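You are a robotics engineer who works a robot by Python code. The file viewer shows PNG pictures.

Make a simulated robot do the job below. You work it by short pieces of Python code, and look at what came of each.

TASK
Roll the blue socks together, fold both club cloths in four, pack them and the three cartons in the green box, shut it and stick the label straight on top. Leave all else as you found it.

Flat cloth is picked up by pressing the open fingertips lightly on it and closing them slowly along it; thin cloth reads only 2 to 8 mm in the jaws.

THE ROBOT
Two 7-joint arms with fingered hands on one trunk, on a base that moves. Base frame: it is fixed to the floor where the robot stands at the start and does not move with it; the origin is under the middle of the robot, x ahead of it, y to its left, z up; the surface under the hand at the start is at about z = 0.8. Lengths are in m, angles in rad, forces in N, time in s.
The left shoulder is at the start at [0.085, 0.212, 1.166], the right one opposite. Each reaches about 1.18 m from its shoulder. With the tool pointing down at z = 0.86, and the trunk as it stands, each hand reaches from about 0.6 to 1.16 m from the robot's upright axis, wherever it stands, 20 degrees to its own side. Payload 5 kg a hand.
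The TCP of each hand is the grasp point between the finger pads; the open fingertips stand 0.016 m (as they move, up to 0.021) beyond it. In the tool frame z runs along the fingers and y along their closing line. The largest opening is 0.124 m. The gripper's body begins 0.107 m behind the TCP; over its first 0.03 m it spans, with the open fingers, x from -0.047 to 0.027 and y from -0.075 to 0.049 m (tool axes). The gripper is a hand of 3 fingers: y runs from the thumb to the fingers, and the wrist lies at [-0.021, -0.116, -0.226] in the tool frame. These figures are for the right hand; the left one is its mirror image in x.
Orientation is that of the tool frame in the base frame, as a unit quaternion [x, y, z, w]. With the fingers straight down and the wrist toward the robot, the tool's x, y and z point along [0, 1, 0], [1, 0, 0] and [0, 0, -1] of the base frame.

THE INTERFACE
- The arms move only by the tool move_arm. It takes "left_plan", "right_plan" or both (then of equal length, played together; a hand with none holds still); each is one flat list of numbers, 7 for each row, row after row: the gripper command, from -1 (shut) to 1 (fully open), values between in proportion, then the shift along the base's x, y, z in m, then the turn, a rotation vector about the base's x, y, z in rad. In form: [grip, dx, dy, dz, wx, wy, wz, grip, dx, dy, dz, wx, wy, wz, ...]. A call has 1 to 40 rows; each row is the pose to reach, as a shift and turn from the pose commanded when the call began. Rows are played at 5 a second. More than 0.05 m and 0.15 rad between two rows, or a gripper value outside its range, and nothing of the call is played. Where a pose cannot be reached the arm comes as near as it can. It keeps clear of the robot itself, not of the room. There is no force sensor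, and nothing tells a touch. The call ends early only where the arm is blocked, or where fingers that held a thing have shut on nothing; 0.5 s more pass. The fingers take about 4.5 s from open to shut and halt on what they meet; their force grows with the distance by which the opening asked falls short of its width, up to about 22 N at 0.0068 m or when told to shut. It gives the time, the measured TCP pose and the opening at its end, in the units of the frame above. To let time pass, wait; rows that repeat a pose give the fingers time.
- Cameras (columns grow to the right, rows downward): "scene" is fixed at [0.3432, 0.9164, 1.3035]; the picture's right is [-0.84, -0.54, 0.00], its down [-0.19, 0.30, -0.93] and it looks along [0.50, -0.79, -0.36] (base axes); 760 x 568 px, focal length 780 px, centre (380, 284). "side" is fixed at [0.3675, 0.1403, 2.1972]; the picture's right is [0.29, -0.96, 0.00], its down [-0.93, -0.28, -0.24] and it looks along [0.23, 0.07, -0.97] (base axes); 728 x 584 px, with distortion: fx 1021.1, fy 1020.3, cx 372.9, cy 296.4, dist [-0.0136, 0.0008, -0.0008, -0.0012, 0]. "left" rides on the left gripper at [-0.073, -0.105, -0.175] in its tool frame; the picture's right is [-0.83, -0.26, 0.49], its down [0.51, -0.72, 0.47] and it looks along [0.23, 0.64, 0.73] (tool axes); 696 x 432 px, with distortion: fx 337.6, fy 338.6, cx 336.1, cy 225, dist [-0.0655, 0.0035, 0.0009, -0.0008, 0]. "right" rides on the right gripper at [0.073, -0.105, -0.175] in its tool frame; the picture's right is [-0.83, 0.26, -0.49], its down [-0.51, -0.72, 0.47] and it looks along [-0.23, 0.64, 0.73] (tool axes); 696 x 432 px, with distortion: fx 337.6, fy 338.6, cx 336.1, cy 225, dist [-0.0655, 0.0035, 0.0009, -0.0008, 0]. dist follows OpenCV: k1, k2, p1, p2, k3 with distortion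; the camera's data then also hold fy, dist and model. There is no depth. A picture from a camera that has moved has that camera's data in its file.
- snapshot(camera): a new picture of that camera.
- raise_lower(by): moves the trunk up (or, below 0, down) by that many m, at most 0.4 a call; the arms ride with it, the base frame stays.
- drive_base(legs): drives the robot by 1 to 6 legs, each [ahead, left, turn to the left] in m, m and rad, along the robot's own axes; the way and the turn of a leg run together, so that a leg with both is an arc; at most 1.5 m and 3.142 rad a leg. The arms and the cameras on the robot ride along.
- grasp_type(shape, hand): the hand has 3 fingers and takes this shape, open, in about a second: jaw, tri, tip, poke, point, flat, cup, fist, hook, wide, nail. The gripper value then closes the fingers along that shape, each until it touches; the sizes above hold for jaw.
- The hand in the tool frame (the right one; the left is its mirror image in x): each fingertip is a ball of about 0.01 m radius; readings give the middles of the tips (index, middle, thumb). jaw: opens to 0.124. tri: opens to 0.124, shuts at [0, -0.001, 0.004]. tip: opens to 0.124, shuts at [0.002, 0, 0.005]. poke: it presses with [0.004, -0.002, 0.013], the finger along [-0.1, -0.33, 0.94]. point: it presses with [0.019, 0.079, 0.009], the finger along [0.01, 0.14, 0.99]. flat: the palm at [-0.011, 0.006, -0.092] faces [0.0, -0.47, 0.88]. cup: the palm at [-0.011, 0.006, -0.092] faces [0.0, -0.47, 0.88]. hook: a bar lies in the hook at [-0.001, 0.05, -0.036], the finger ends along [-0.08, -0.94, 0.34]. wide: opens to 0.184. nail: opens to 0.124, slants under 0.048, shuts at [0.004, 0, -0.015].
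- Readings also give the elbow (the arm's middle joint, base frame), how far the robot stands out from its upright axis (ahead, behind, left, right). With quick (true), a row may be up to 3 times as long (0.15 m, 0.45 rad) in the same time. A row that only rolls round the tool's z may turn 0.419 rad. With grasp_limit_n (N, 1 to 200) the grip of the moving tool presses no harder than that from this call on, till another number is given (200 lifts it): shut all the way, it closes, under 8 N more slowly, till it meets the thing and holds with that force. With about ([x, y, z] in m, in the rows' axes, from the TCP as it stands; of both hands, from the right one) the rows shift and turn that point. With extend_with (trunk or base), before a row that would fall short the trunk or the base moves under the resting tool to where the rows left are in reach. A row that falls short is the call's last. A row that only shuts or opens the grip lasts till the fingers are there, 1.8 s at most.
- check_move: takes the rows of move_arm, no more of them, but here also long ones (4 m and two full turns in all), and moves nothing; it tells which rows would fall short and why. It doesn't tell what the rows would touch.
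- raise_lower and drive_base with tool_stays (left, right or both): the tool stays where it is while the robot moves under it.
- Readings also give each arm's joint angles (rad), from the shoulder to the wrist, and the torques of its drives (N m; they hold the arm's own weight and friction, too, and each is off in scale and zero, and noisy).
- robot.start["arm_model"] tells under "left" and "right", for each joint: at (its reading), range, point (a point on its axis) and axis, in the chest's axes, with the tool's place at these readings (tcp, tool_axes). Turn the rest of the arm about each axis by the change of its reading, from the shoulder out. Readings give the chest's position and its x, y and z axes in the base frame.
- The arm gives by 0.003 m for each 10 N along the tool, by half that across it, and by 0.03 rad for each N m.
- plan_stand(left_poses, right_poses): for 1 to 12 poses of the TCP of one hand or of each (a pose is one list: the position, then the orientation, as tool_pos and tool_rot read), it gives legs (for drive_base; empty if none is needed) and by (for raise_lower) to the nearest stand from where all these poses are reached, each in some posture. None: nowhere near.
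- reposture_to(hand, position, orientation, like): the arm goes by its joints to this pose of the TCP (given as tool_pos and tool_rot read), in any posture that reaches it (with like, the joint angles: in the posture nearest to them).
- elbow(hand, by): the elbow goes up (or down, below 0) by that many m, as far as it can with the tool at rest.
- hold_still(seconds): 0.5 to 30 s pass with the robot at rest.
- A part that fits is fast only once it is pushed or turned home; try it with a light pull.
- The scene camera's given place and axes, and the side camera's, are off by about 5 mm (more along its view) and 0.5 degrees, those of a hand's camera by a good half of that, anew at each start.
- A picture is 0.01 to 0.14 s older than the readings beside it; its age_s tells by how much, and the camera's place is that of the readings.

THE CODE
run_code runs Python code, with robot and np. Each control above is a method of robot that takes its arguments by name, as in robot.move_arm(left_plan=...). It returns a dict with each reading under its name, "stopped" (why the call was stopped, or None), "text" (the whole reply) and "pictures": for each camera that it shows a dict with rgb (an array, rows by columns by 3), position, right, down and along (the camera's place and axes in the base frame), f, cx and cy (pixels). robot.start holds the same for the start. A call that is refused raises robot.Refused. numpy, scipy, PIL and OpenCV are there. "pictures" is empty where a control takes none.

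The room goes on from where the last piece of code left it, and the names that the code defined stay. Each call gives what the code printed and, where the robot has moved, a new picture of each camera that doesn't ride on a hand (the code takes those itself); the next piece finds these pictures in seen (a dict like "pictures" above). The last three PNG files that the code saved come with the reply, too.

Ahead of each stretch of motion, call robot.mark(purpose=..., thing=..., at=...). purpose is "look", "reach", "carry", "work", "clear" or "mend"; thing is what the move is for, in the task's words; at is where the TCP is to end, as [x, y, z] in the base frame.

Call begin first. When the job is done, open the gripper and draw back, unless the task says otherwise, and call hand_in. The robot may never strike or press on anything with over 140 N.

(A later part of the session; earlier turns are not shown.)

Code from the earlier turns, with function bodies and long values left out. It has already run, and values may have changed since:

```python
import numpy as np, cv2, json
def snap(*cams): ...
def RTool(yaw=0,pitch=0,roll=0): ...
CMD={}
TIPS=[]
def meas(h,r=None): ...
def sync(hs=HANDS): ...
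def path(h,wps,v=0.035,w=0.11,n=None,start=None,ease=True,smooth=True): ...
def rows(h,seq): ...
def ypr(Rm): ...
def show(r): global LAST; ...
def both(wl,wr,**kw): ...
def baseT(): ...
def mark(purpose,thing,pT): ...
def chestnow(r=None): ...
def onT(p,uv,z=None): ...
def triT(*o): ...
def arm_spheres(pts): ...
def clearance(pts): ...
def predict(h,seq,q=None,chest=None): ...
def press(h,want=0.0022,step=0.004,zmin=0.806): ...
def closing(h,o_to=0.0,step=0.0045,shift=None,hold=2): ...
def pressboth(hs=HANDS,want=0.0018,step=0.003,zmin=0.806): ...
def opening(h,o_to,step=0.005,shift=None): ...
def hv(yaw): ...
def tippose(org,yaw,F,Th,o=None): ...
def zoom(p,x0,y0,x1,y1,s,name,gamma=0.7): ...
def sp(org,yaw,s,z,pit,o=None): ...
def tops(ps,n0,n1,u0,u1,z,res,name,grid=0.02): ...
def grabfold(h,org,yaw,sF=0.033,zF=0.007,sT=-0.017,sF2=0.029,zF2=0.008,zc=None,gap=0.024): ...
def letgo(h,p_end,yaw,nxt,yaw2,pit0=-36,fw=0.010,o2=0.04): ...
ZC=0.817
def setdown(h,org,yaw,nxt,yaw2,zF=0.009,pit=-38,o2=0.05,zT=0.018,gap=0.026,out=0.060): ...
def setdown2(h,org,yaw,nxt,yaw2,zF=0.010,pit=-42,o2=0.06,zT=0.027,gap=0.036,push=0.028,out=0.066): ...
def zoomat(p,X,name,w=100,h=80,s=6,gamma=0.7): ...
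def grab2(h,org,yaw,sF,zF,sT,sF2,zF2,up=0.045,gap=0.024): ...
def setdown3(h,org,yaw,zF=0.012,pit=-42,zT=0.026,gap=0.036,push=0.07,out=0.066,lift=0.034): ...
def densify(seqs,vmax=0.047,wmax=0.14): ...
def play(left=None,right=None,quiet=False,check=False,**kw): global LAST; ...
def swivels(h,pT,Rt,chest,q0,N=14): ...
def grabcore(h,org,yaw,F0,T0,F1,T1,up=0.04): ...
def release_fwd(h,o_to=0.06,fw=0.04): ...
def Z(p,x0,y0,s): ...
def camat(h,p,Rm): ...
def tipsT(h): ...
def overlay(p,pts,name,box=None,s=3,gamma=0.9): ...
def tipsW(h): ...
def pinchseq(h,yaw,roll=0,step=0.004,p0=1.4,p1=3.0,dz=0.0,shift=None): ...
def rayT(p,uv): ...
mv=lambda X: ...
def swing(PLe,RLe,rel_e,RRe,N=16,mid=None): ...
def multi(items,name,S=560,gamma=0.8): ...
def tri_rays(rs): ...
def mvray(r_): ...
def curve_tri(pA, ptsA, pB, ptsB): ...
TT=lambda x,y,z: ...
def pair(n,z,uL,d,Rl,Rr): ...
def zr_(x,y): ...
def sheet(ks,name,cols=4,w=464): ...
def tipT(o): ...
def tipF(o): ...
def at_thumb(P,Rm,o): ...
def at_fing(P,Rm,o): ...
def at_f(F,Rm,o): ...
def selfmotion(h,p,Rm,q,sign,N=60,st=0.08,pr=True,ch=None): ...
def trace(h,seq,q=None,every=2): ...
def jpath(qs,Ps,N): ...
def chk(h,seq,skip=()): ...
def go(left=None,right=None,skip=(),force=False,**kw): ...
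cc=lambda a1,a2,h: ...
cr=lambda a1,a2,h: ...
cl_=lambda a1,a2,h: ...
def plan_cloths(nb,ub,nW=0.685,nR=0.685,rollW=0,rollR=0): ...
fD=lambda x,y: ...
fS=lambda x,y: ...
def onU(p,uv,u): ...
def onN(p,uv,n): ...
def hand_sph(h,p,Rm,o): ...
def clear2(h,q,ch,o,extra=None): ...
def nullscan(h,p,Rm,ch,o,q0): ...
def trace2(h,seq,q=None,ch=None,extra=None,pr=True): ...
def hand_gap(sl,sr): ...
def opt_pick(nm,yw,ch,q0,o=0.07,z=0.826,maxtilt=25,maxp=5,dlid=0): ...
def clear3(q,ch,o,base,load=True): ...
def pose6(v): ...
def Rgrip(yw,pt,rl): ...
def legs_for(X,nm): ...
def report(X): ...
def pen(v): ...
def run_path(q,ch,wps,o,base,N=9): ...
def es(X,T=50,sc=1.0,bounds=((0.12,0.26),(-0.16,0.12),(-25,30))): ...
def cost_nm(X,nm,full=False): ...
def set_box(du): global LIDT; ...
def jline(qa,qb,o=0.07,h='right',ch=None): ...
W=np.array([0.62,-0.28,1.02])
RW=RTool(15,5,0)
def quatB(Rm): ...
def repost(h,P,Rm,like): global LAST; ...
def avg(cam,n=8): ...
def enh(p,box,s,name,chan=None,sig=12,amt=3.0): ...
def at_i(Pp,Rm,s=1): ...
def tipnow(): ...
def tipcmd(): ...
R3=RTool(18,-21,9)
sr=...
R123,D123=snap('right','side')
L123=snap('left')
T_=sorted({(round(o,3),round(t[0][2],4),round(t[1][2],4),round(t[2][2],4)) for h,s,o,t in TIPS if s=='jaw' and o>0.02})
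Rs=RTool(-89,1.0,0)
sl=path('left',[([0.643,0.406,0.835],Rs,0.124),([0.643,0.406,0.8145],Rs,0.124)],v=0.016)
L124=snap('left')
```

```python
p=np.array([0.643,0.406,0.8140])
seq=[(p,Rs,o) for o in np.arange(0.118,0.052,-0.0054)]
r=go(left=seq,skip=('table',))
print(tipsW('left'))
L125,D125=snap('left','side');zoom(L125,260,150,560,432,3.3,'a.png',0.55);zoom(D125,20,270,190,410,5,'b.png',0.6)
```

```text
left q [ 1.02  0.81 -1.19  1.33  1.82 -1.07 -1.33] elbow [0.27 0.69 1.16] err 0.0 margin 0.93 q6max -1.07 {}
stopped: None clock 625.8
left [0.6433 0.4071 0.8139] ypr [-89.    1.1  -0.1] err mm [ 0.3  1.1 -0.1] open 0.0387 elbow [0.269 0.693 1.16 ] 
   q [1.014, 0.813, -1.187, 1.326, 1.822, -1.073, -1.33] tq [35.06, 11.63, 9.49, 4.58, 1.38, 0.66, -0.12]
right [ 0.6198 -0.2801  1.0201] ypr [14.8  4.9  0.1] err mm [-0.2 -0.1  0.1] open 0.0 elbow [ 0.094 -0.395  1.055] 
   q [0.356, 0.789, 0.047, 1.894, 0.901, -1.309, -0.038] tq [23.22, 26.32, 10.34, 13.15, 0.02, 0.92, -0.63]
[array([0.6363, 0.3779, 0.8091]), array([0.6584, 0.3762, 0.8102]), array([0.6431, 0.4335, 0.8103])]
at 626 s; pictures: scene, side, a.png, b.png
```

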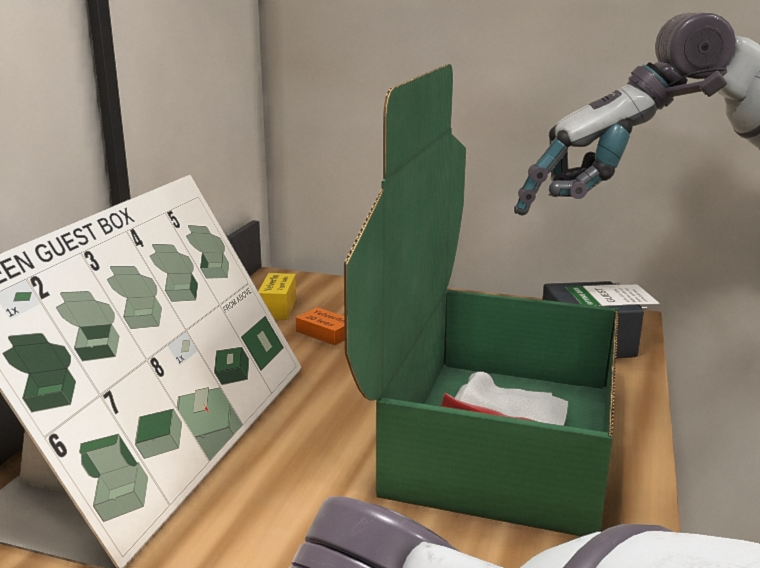

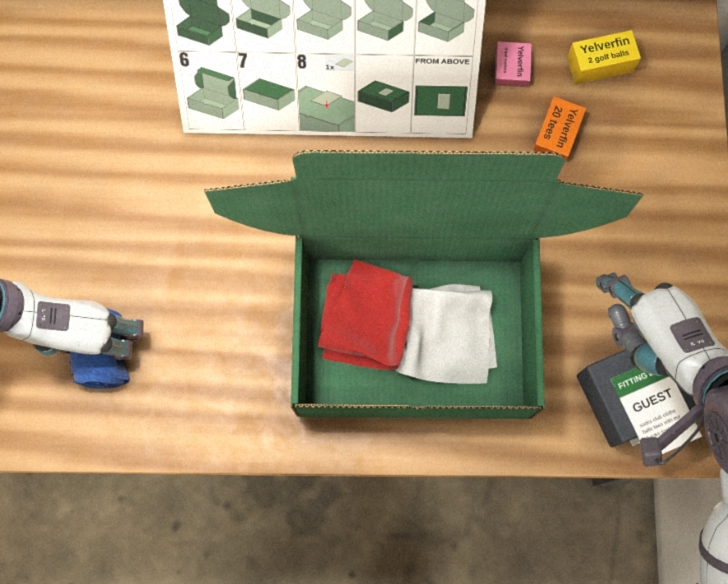

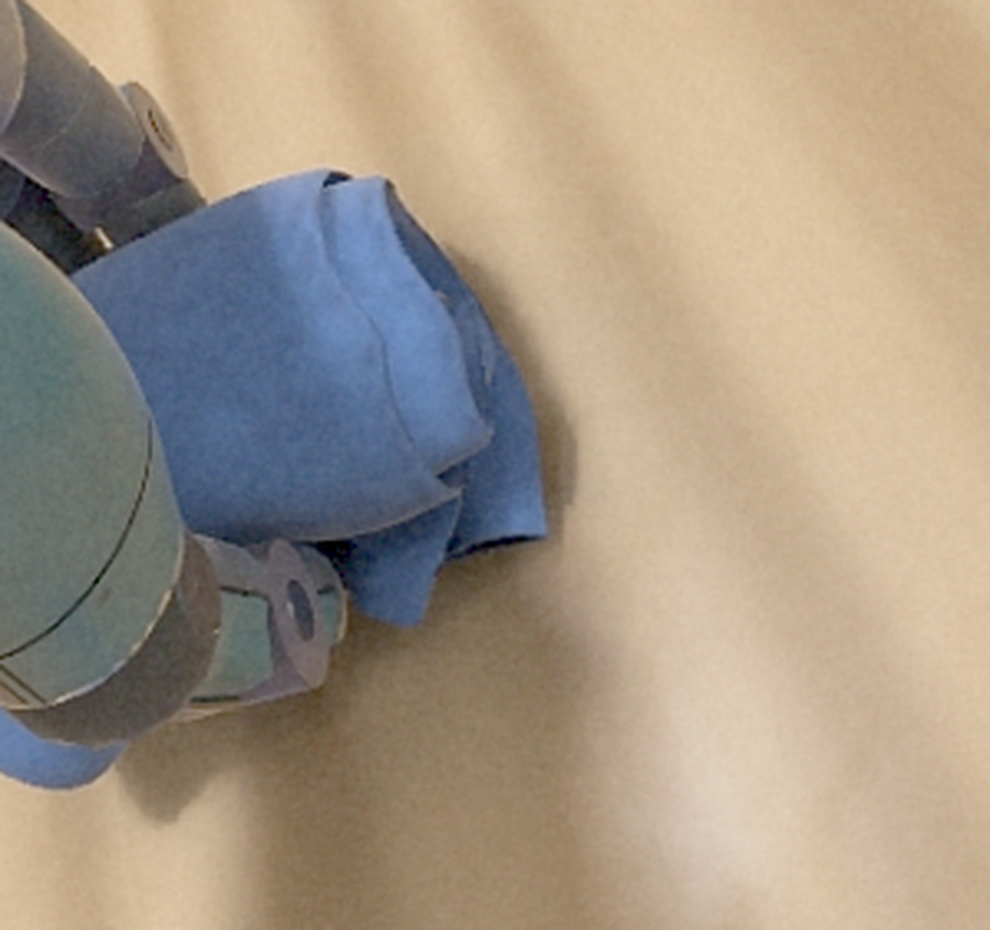

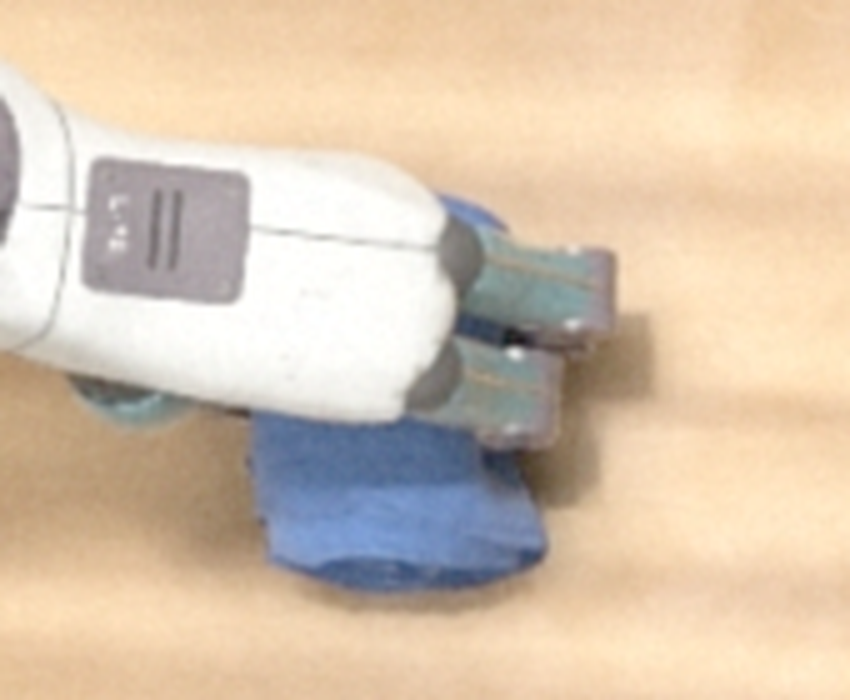

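```python
mark('carry','blue socks',[0.675,-0.085,0.85])
seq=[(p,Rs,o) for o in (0.04,0.034,0.028,0.022,0.016,0.010,0.0,0.0)]
seq+=path('left',[(p+[0,0,0.02],Rs,0.0),([0.648,0.395,0.93],RTool(-89,0,0),0.0)],v=0.016,start=seq[-1])
r=go(left=seq,skip=('table',))
L126,S126,D126=snap('left','scene','side');zoom(L126,260,150,560,432,3.3,'a.png',0.55);zoom(D126,20,250,190,410,5,'b.png',0.6)
```

```text
left q [ 1.14  0.88 -1.18  1.48  1.81 -1.16 -1.15] elbow [0.28 0.71 1.21] err 0.0002 margin 0.84 q6max -1.07 {}
stopped: None clock 630.1
left [0.6473 0.3959 0.929 ] ypr [-88.8  -0.1  -0.1] err mm [-0.7  0.9 -1. ] open 0.0183 elbow [0.277 0.715 1.209] 
   q [1.143, 0.878, -1.189, 1.485, 1.812, -1.155, -1.147] tq [37.1, 10.12, 10.93, 4.07, 1.61, 1.03, -0.22]
right [ 0.6197 -0.2803  1.0199] ypr [14.8  4.9  0.1] err mm [-0.3 -0.3 -0.1] open 0.0 elbow [ 0.094 -0.395  1.055] 
   q [0.354, 0.789, 0.047, 1.894, 0.901, -1.309, -0.038] tq [23.76, 26.22, 10.82, 13.91, 0.16, 1.03, -0.63]
at 630 s; pictures: scene, side, a.png, b.png
```

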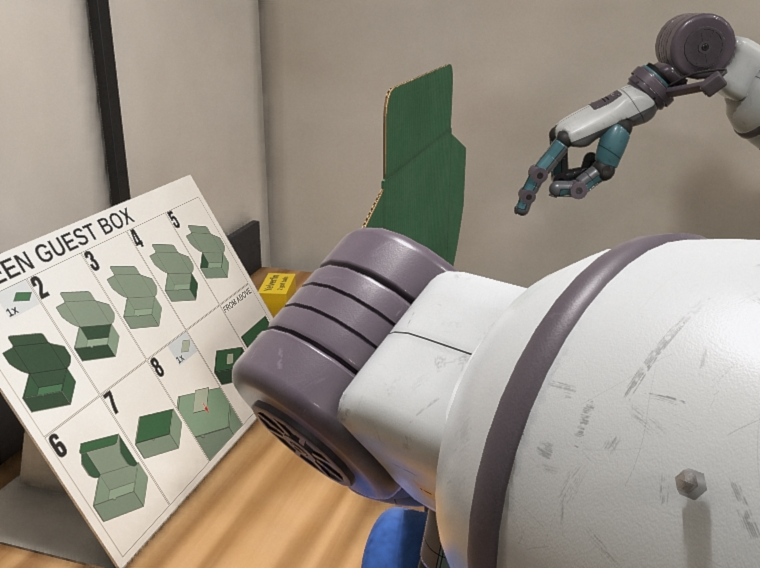

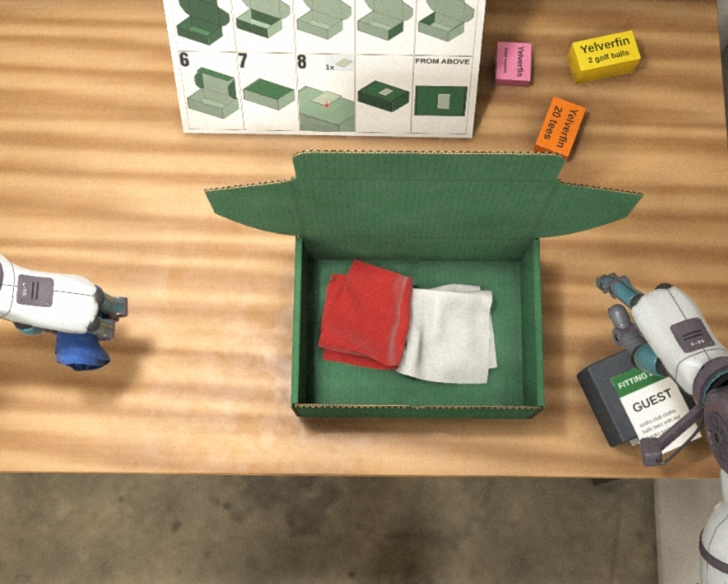

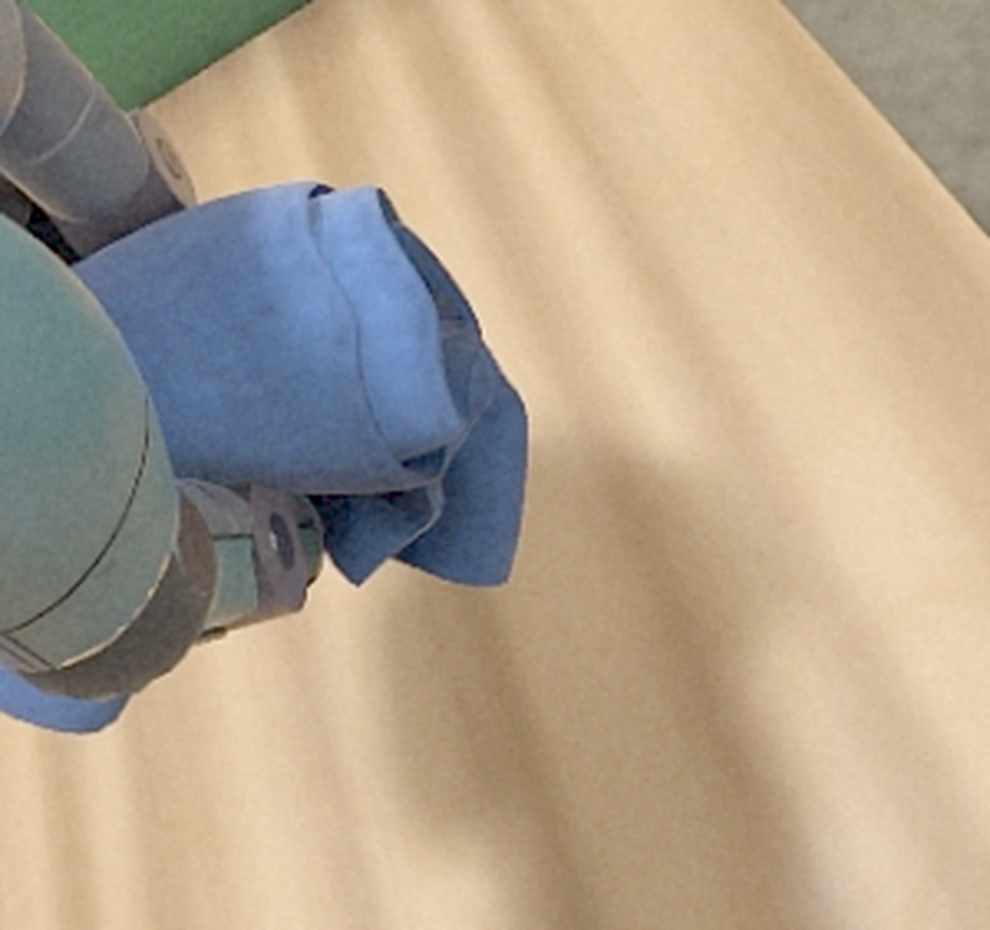

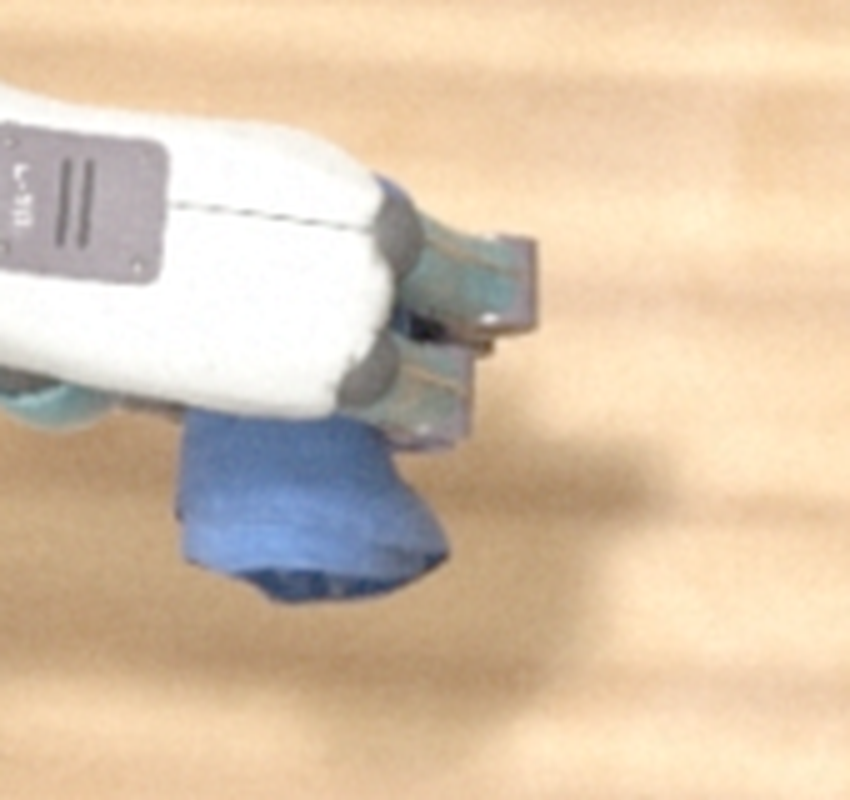

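```python
wl=[([0.66,0.27,0.99],RTool(-90,0,1),0),([0.675,0.10,1.0],RTool(-90,0,2),0),([0.678,-0.01,0.975],RTool(-90,3,2),0),([0.678,-0.055,0.93],RTool(-90,6,2),0)]
sl=path('left',wl,v=0.03);_=trace2('left',[(a,b,0.02) for a,b,c in sl]);print(len(sl),hand_gap(sl,[(CMD['right'][0],CMD['right'][1],0.1)]*len(sl)))
r=go(left=sl)
L127,R127,S127=snap('left','right','scene');zoom(L127,260,100,560,432,3,'a.png',0.55);zoom(R127,0,20,260,300,3.6,'b.png',0.6);zoom(S127,420,280,620,440,5,'c.png',0.6)
```

```text
left q [ 1.23  0.2  -1.31  1.23  1.55 -0.94 -0.77] elbow [0.42 0.43 1.17] err 0.0003 margin 0.61 q6max -0.94 {'lid': 0.014, 'bL': 0.066}
20 0.144
  left q [ 1.23  0.2  -1.31  1.23  1.55 -0.94 -0.77] elbow [0.42 0.43 1.17] err 0.0003 margin 0.61 q6max -0.94 {'lid': 0.015, 'flap': 0.015}
stopped: None clock 634.7
left [ 0.6781 -0.054   0.9302] ypr [-90.    6.1   2. ] err mm [0.1 1.  0.2] open 0.0183 elbow [0.416 0.43  1.165] 
   q [1.229, 0.204, -1.302, 1.227, 1.55, -0.944, -0.777] tq [43.68, -0.93, 9.46, 6.81, 1.03, 1.77, -0.14]
right [ 0.6196 -0.2801  1.0204] ypr [14.8  4.9  0.1] err mm [-0.4 -0.1  0.4] open 0.0 elbow [ 0.094 -0.395  1.055] 
   q [0.354, 0.787, 0.047, 1.894, 0.901, -1.309, -0.038] tq [23.46, 25.98, 10.67, 13.76, 0.02, 0.96, -0.58]
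at 636 s; pictures: scene, side, a.png, b.png, c.png
```

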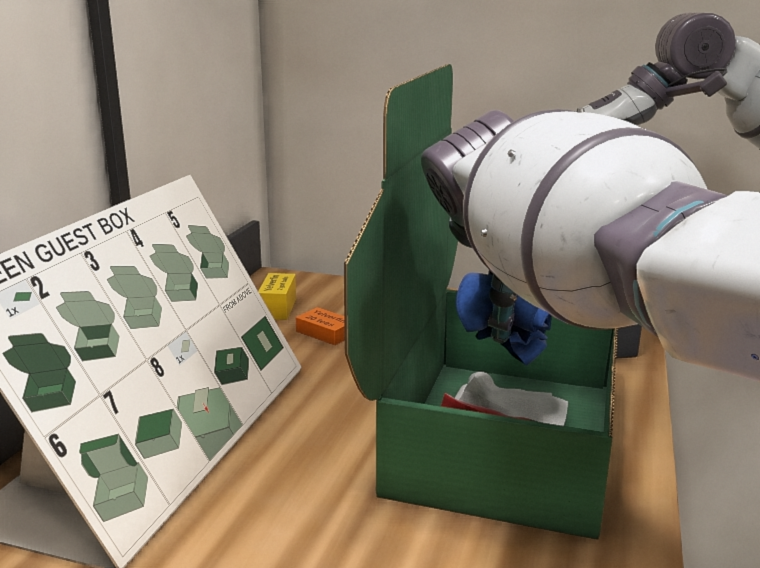

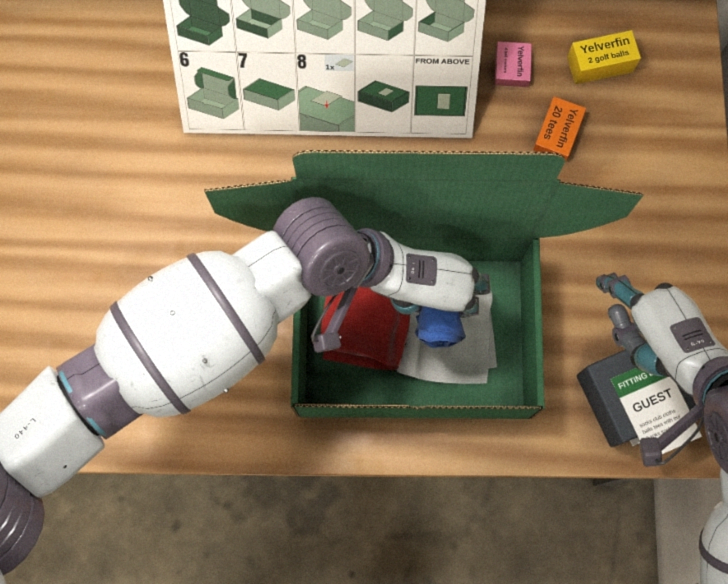

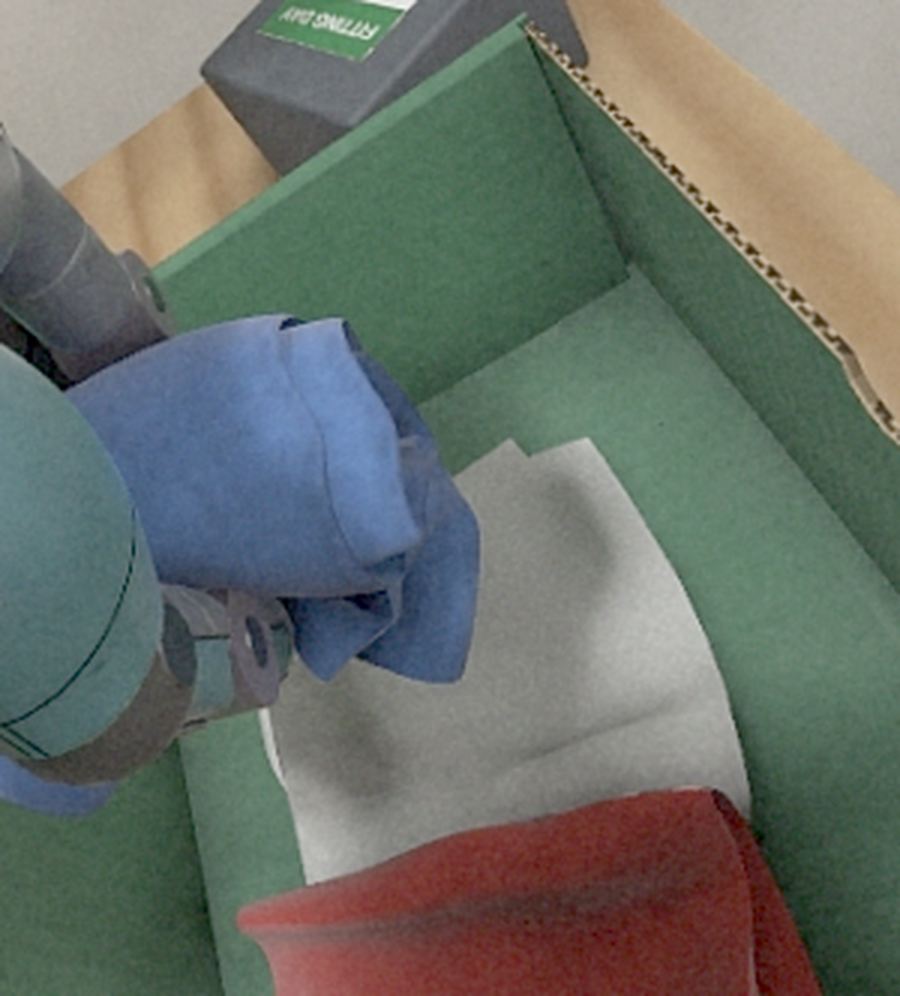

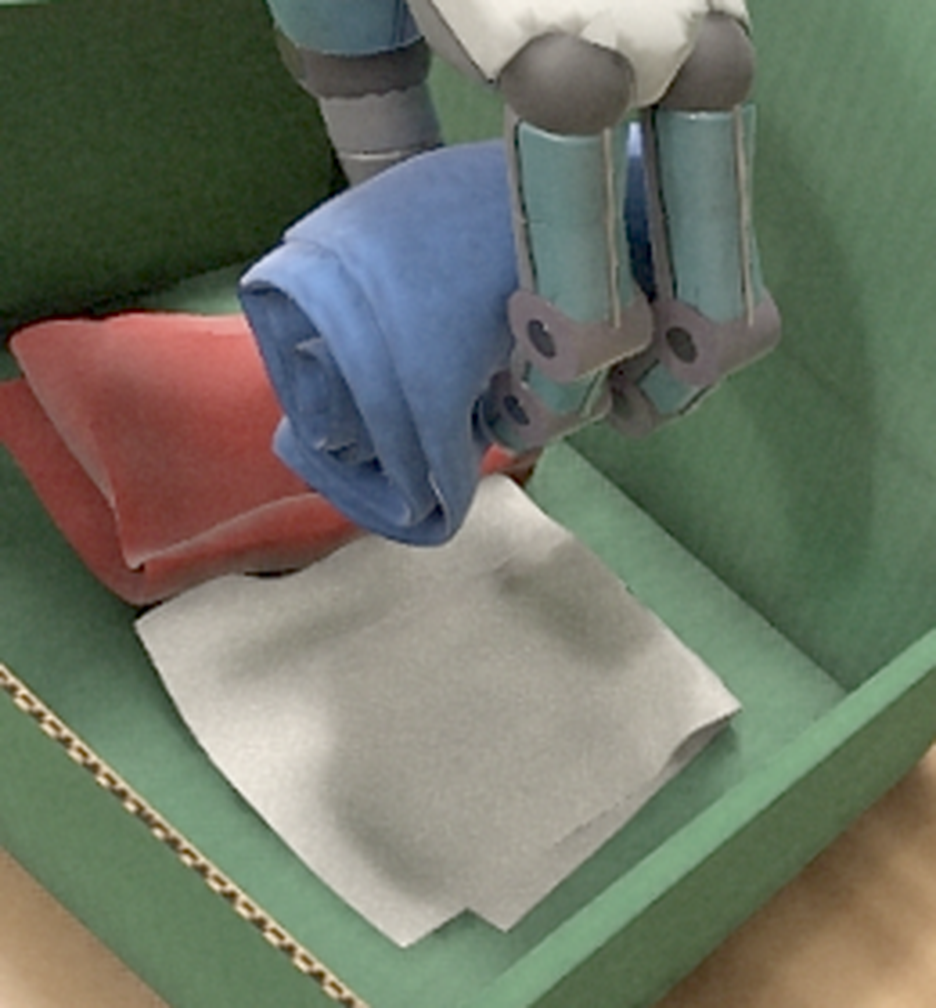

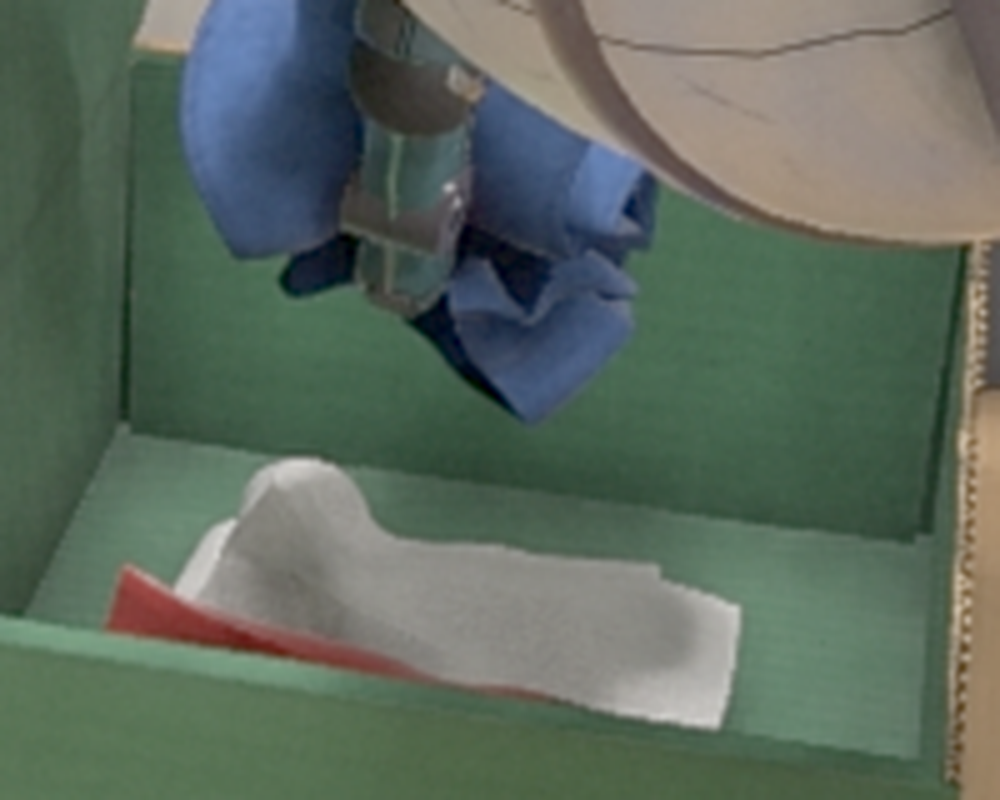

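```python
Rp=RTool(-90,4,2)
sl=path('left',[([0.677,-0.066,0.872],RTool(-90,5,2),0),([0.677,-0.080,0.842],Rp,0)],v=0.014)
os_=np.arange(0.024,0.1001,0.0054)
for i,o in enumerate(os_):
    f=i/(len(os_)-1);sl.append((np.array([0.677,-0.080+0.005*f*f,0.842+0.005*f*f]),Rp,o))
_=trace2('left',[(a,b,max(c,0.02)) for a,b,c in sl])
r=go(left=sl)
L128,R128,S128=snap('left','right','scene');zoom(L128,260,100,560,432,3,'a.png',0.55);zoom(R128,0,60,260,320,3.6,'b.png',0.6)
```

```text
left q [ 1.17  0.11 -1.34  1.07  1.53 -0.89 -0.86] elbow [0.4  0.39 1.14] err 0.0003 margin 0.5 q6max -0.89 {'lid': 0.014, 'bR': 0.01, 'table': 0.066}
  left q [ 1.17  0.11 -1.34  1.07  1.53 -0.89 -0.86] elbow [0.4  0.39 1.14] err 0.0003 margin 0.5 q6max -0.89 {'box': 0.074, 'lid': 0.015, 'flap': 0.015}
stopped: None clock 644.6
left [ 0.6771 -0.0747  0.8471] ypr [-89.8   4.3   2.2] err mm [0.1 0.3 0.1] open 0.1005 elbow [0.404 0.389 1.135] 
   q [1.164, 0.117, -1.333, 1.073, 1.52, -0.887, -0.86] tq [43.06, -2.62, 8.18, 7.41, 1.2, 1.3, -0.21]
right [ 0.6199 -0.2802  1.0202] ypr [14.8  4.9  0.1] err mm [-0.1 -0.2  0.2] open 0.0 elbow [ 0.094 -0.395  1.055] 
   q [0.354, 0.789, 0.047, 1.894, 0.901, -1.309, -0.038] tq [23.28, 26.37, 10.11, 13.56, 0.06, 0.92, -0.62]
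at 645 s; pictures: scene, side, a.png, b.png
```

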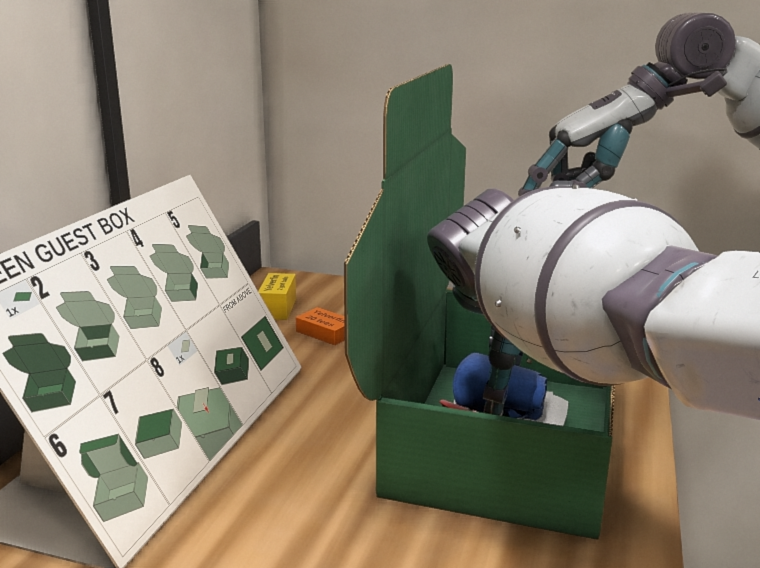

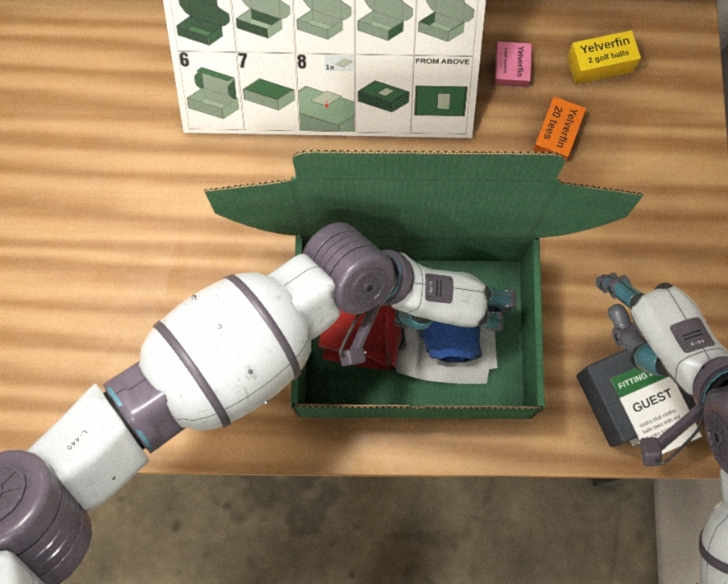

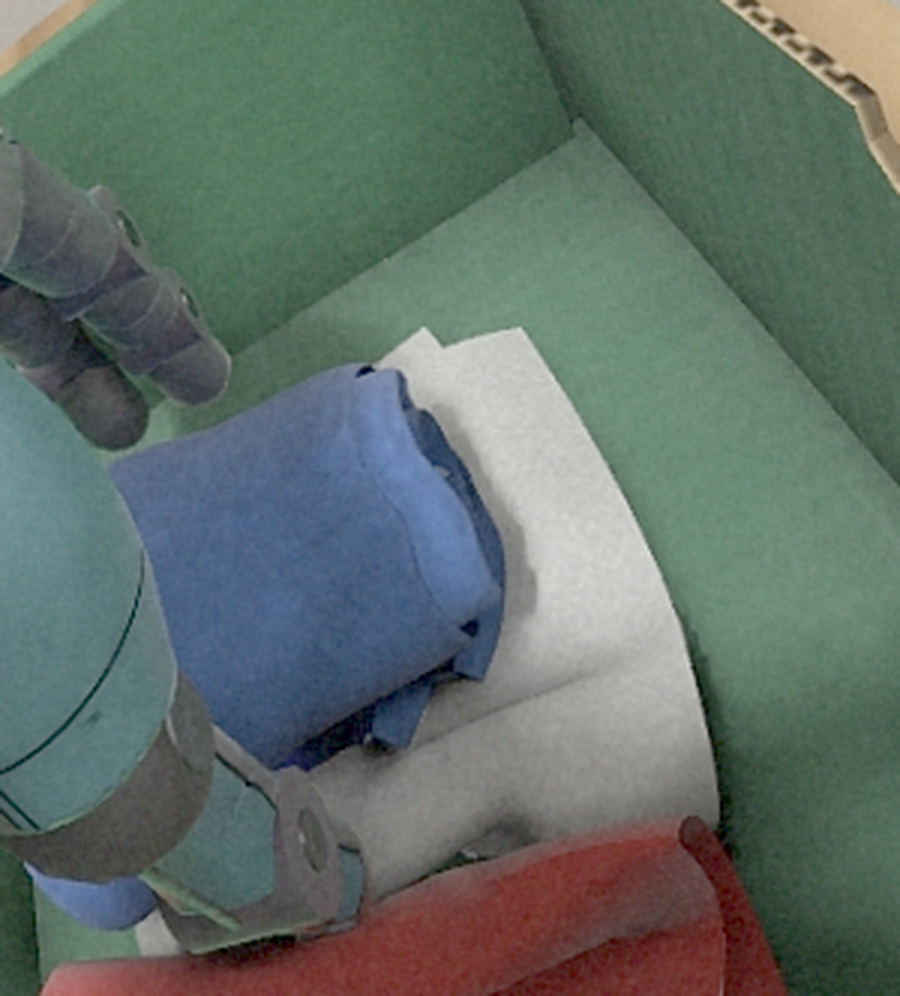

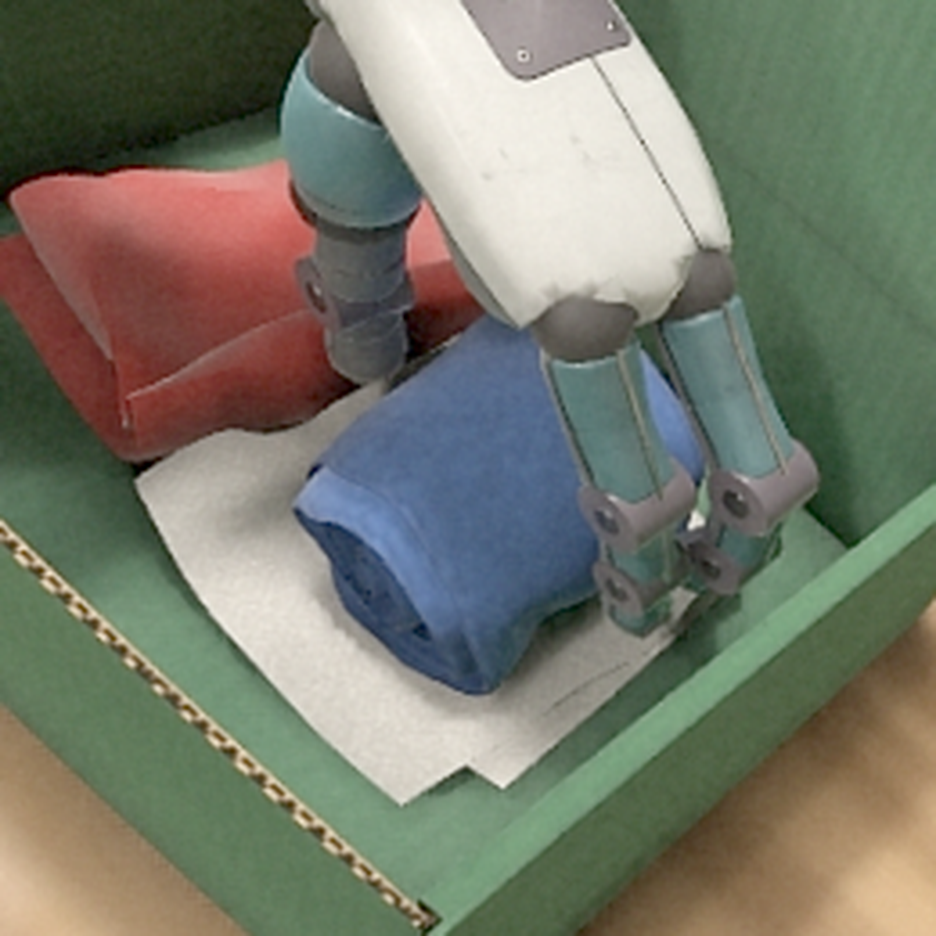

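```python
LW=np.array([0.47,0.50,1.02])
mark('clear','blue socks',LW)
wl=[([0.677,-0.074,0.885],RTool(-90,3,2),0.10),([0.672,-0.05,0.955],RTool(-89,2,2),0.10),([0.64,0.10,1.0],RTool(-80,2,0),0.09),([0.55,0.35,1.02],RTool(-60,4,0),0.07),(LW,RTool(-45,5,0),0.06)]
sl=path('left',wl,v=0.036);_=trace2('left',sl);print(len(sl))
r=go(left=sl)
R129,D129=snap('right','side')
zoom(R129,0,80,220,300,4.5,'b.png',0.6);tops([D129],0.56,0.80,-0.17,0.13,0.825,0.0003,'c.png')
```

```text
left q [ 1.01  1.54 -1.21  2.18  1.5  -0.59 -0.21] elbow [0.03 0.85 1.36] err 0.0 margin 0.33 q6max -0.59 {'lid': 0.015, 'bR': 0.01, 'bL': 0.06}
24
  left q [ 1.01  1.54 -1.21  2.18  1.5  -0.59 -0.21] elbow [0.03 0.85 1.36] err 0.0 margin 0.33 q6max -0.59 {'lid': 0.016, 'flap': 0.018}
stopped: None clock 650.1
left [0.4697 0.5011 1.0198] ypr [-45.1   5.4  -0. ] err mm [-0.3  1.1 -0.2] open 0.06 elbow [0.033 0.847 1.356] 
   q [0.974, 1.548, -1.173, 2.183, 1.513, -0.576, -0.222] tq [16.91, 15.4, 9.56, 1.28, 0.39, 2.13, -0.09]
right [ 0.6196 -0.2801  1.0199] ypr [14.8  4.9  0.1] err mm [-0.4 -0.1 -0.1] open 0.0 elbow [ 0.094 -0.395  1.055] 
   q [0.354, 0.789, 0.047, 1.895, 0.901, -1.309, -0.038] tq [23.85, 26.73, 9.8, 14.08, -0.03, 0.89, -0.52]
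at 650 s; pictures: scene, side, b.png, _t.png, c.png
```

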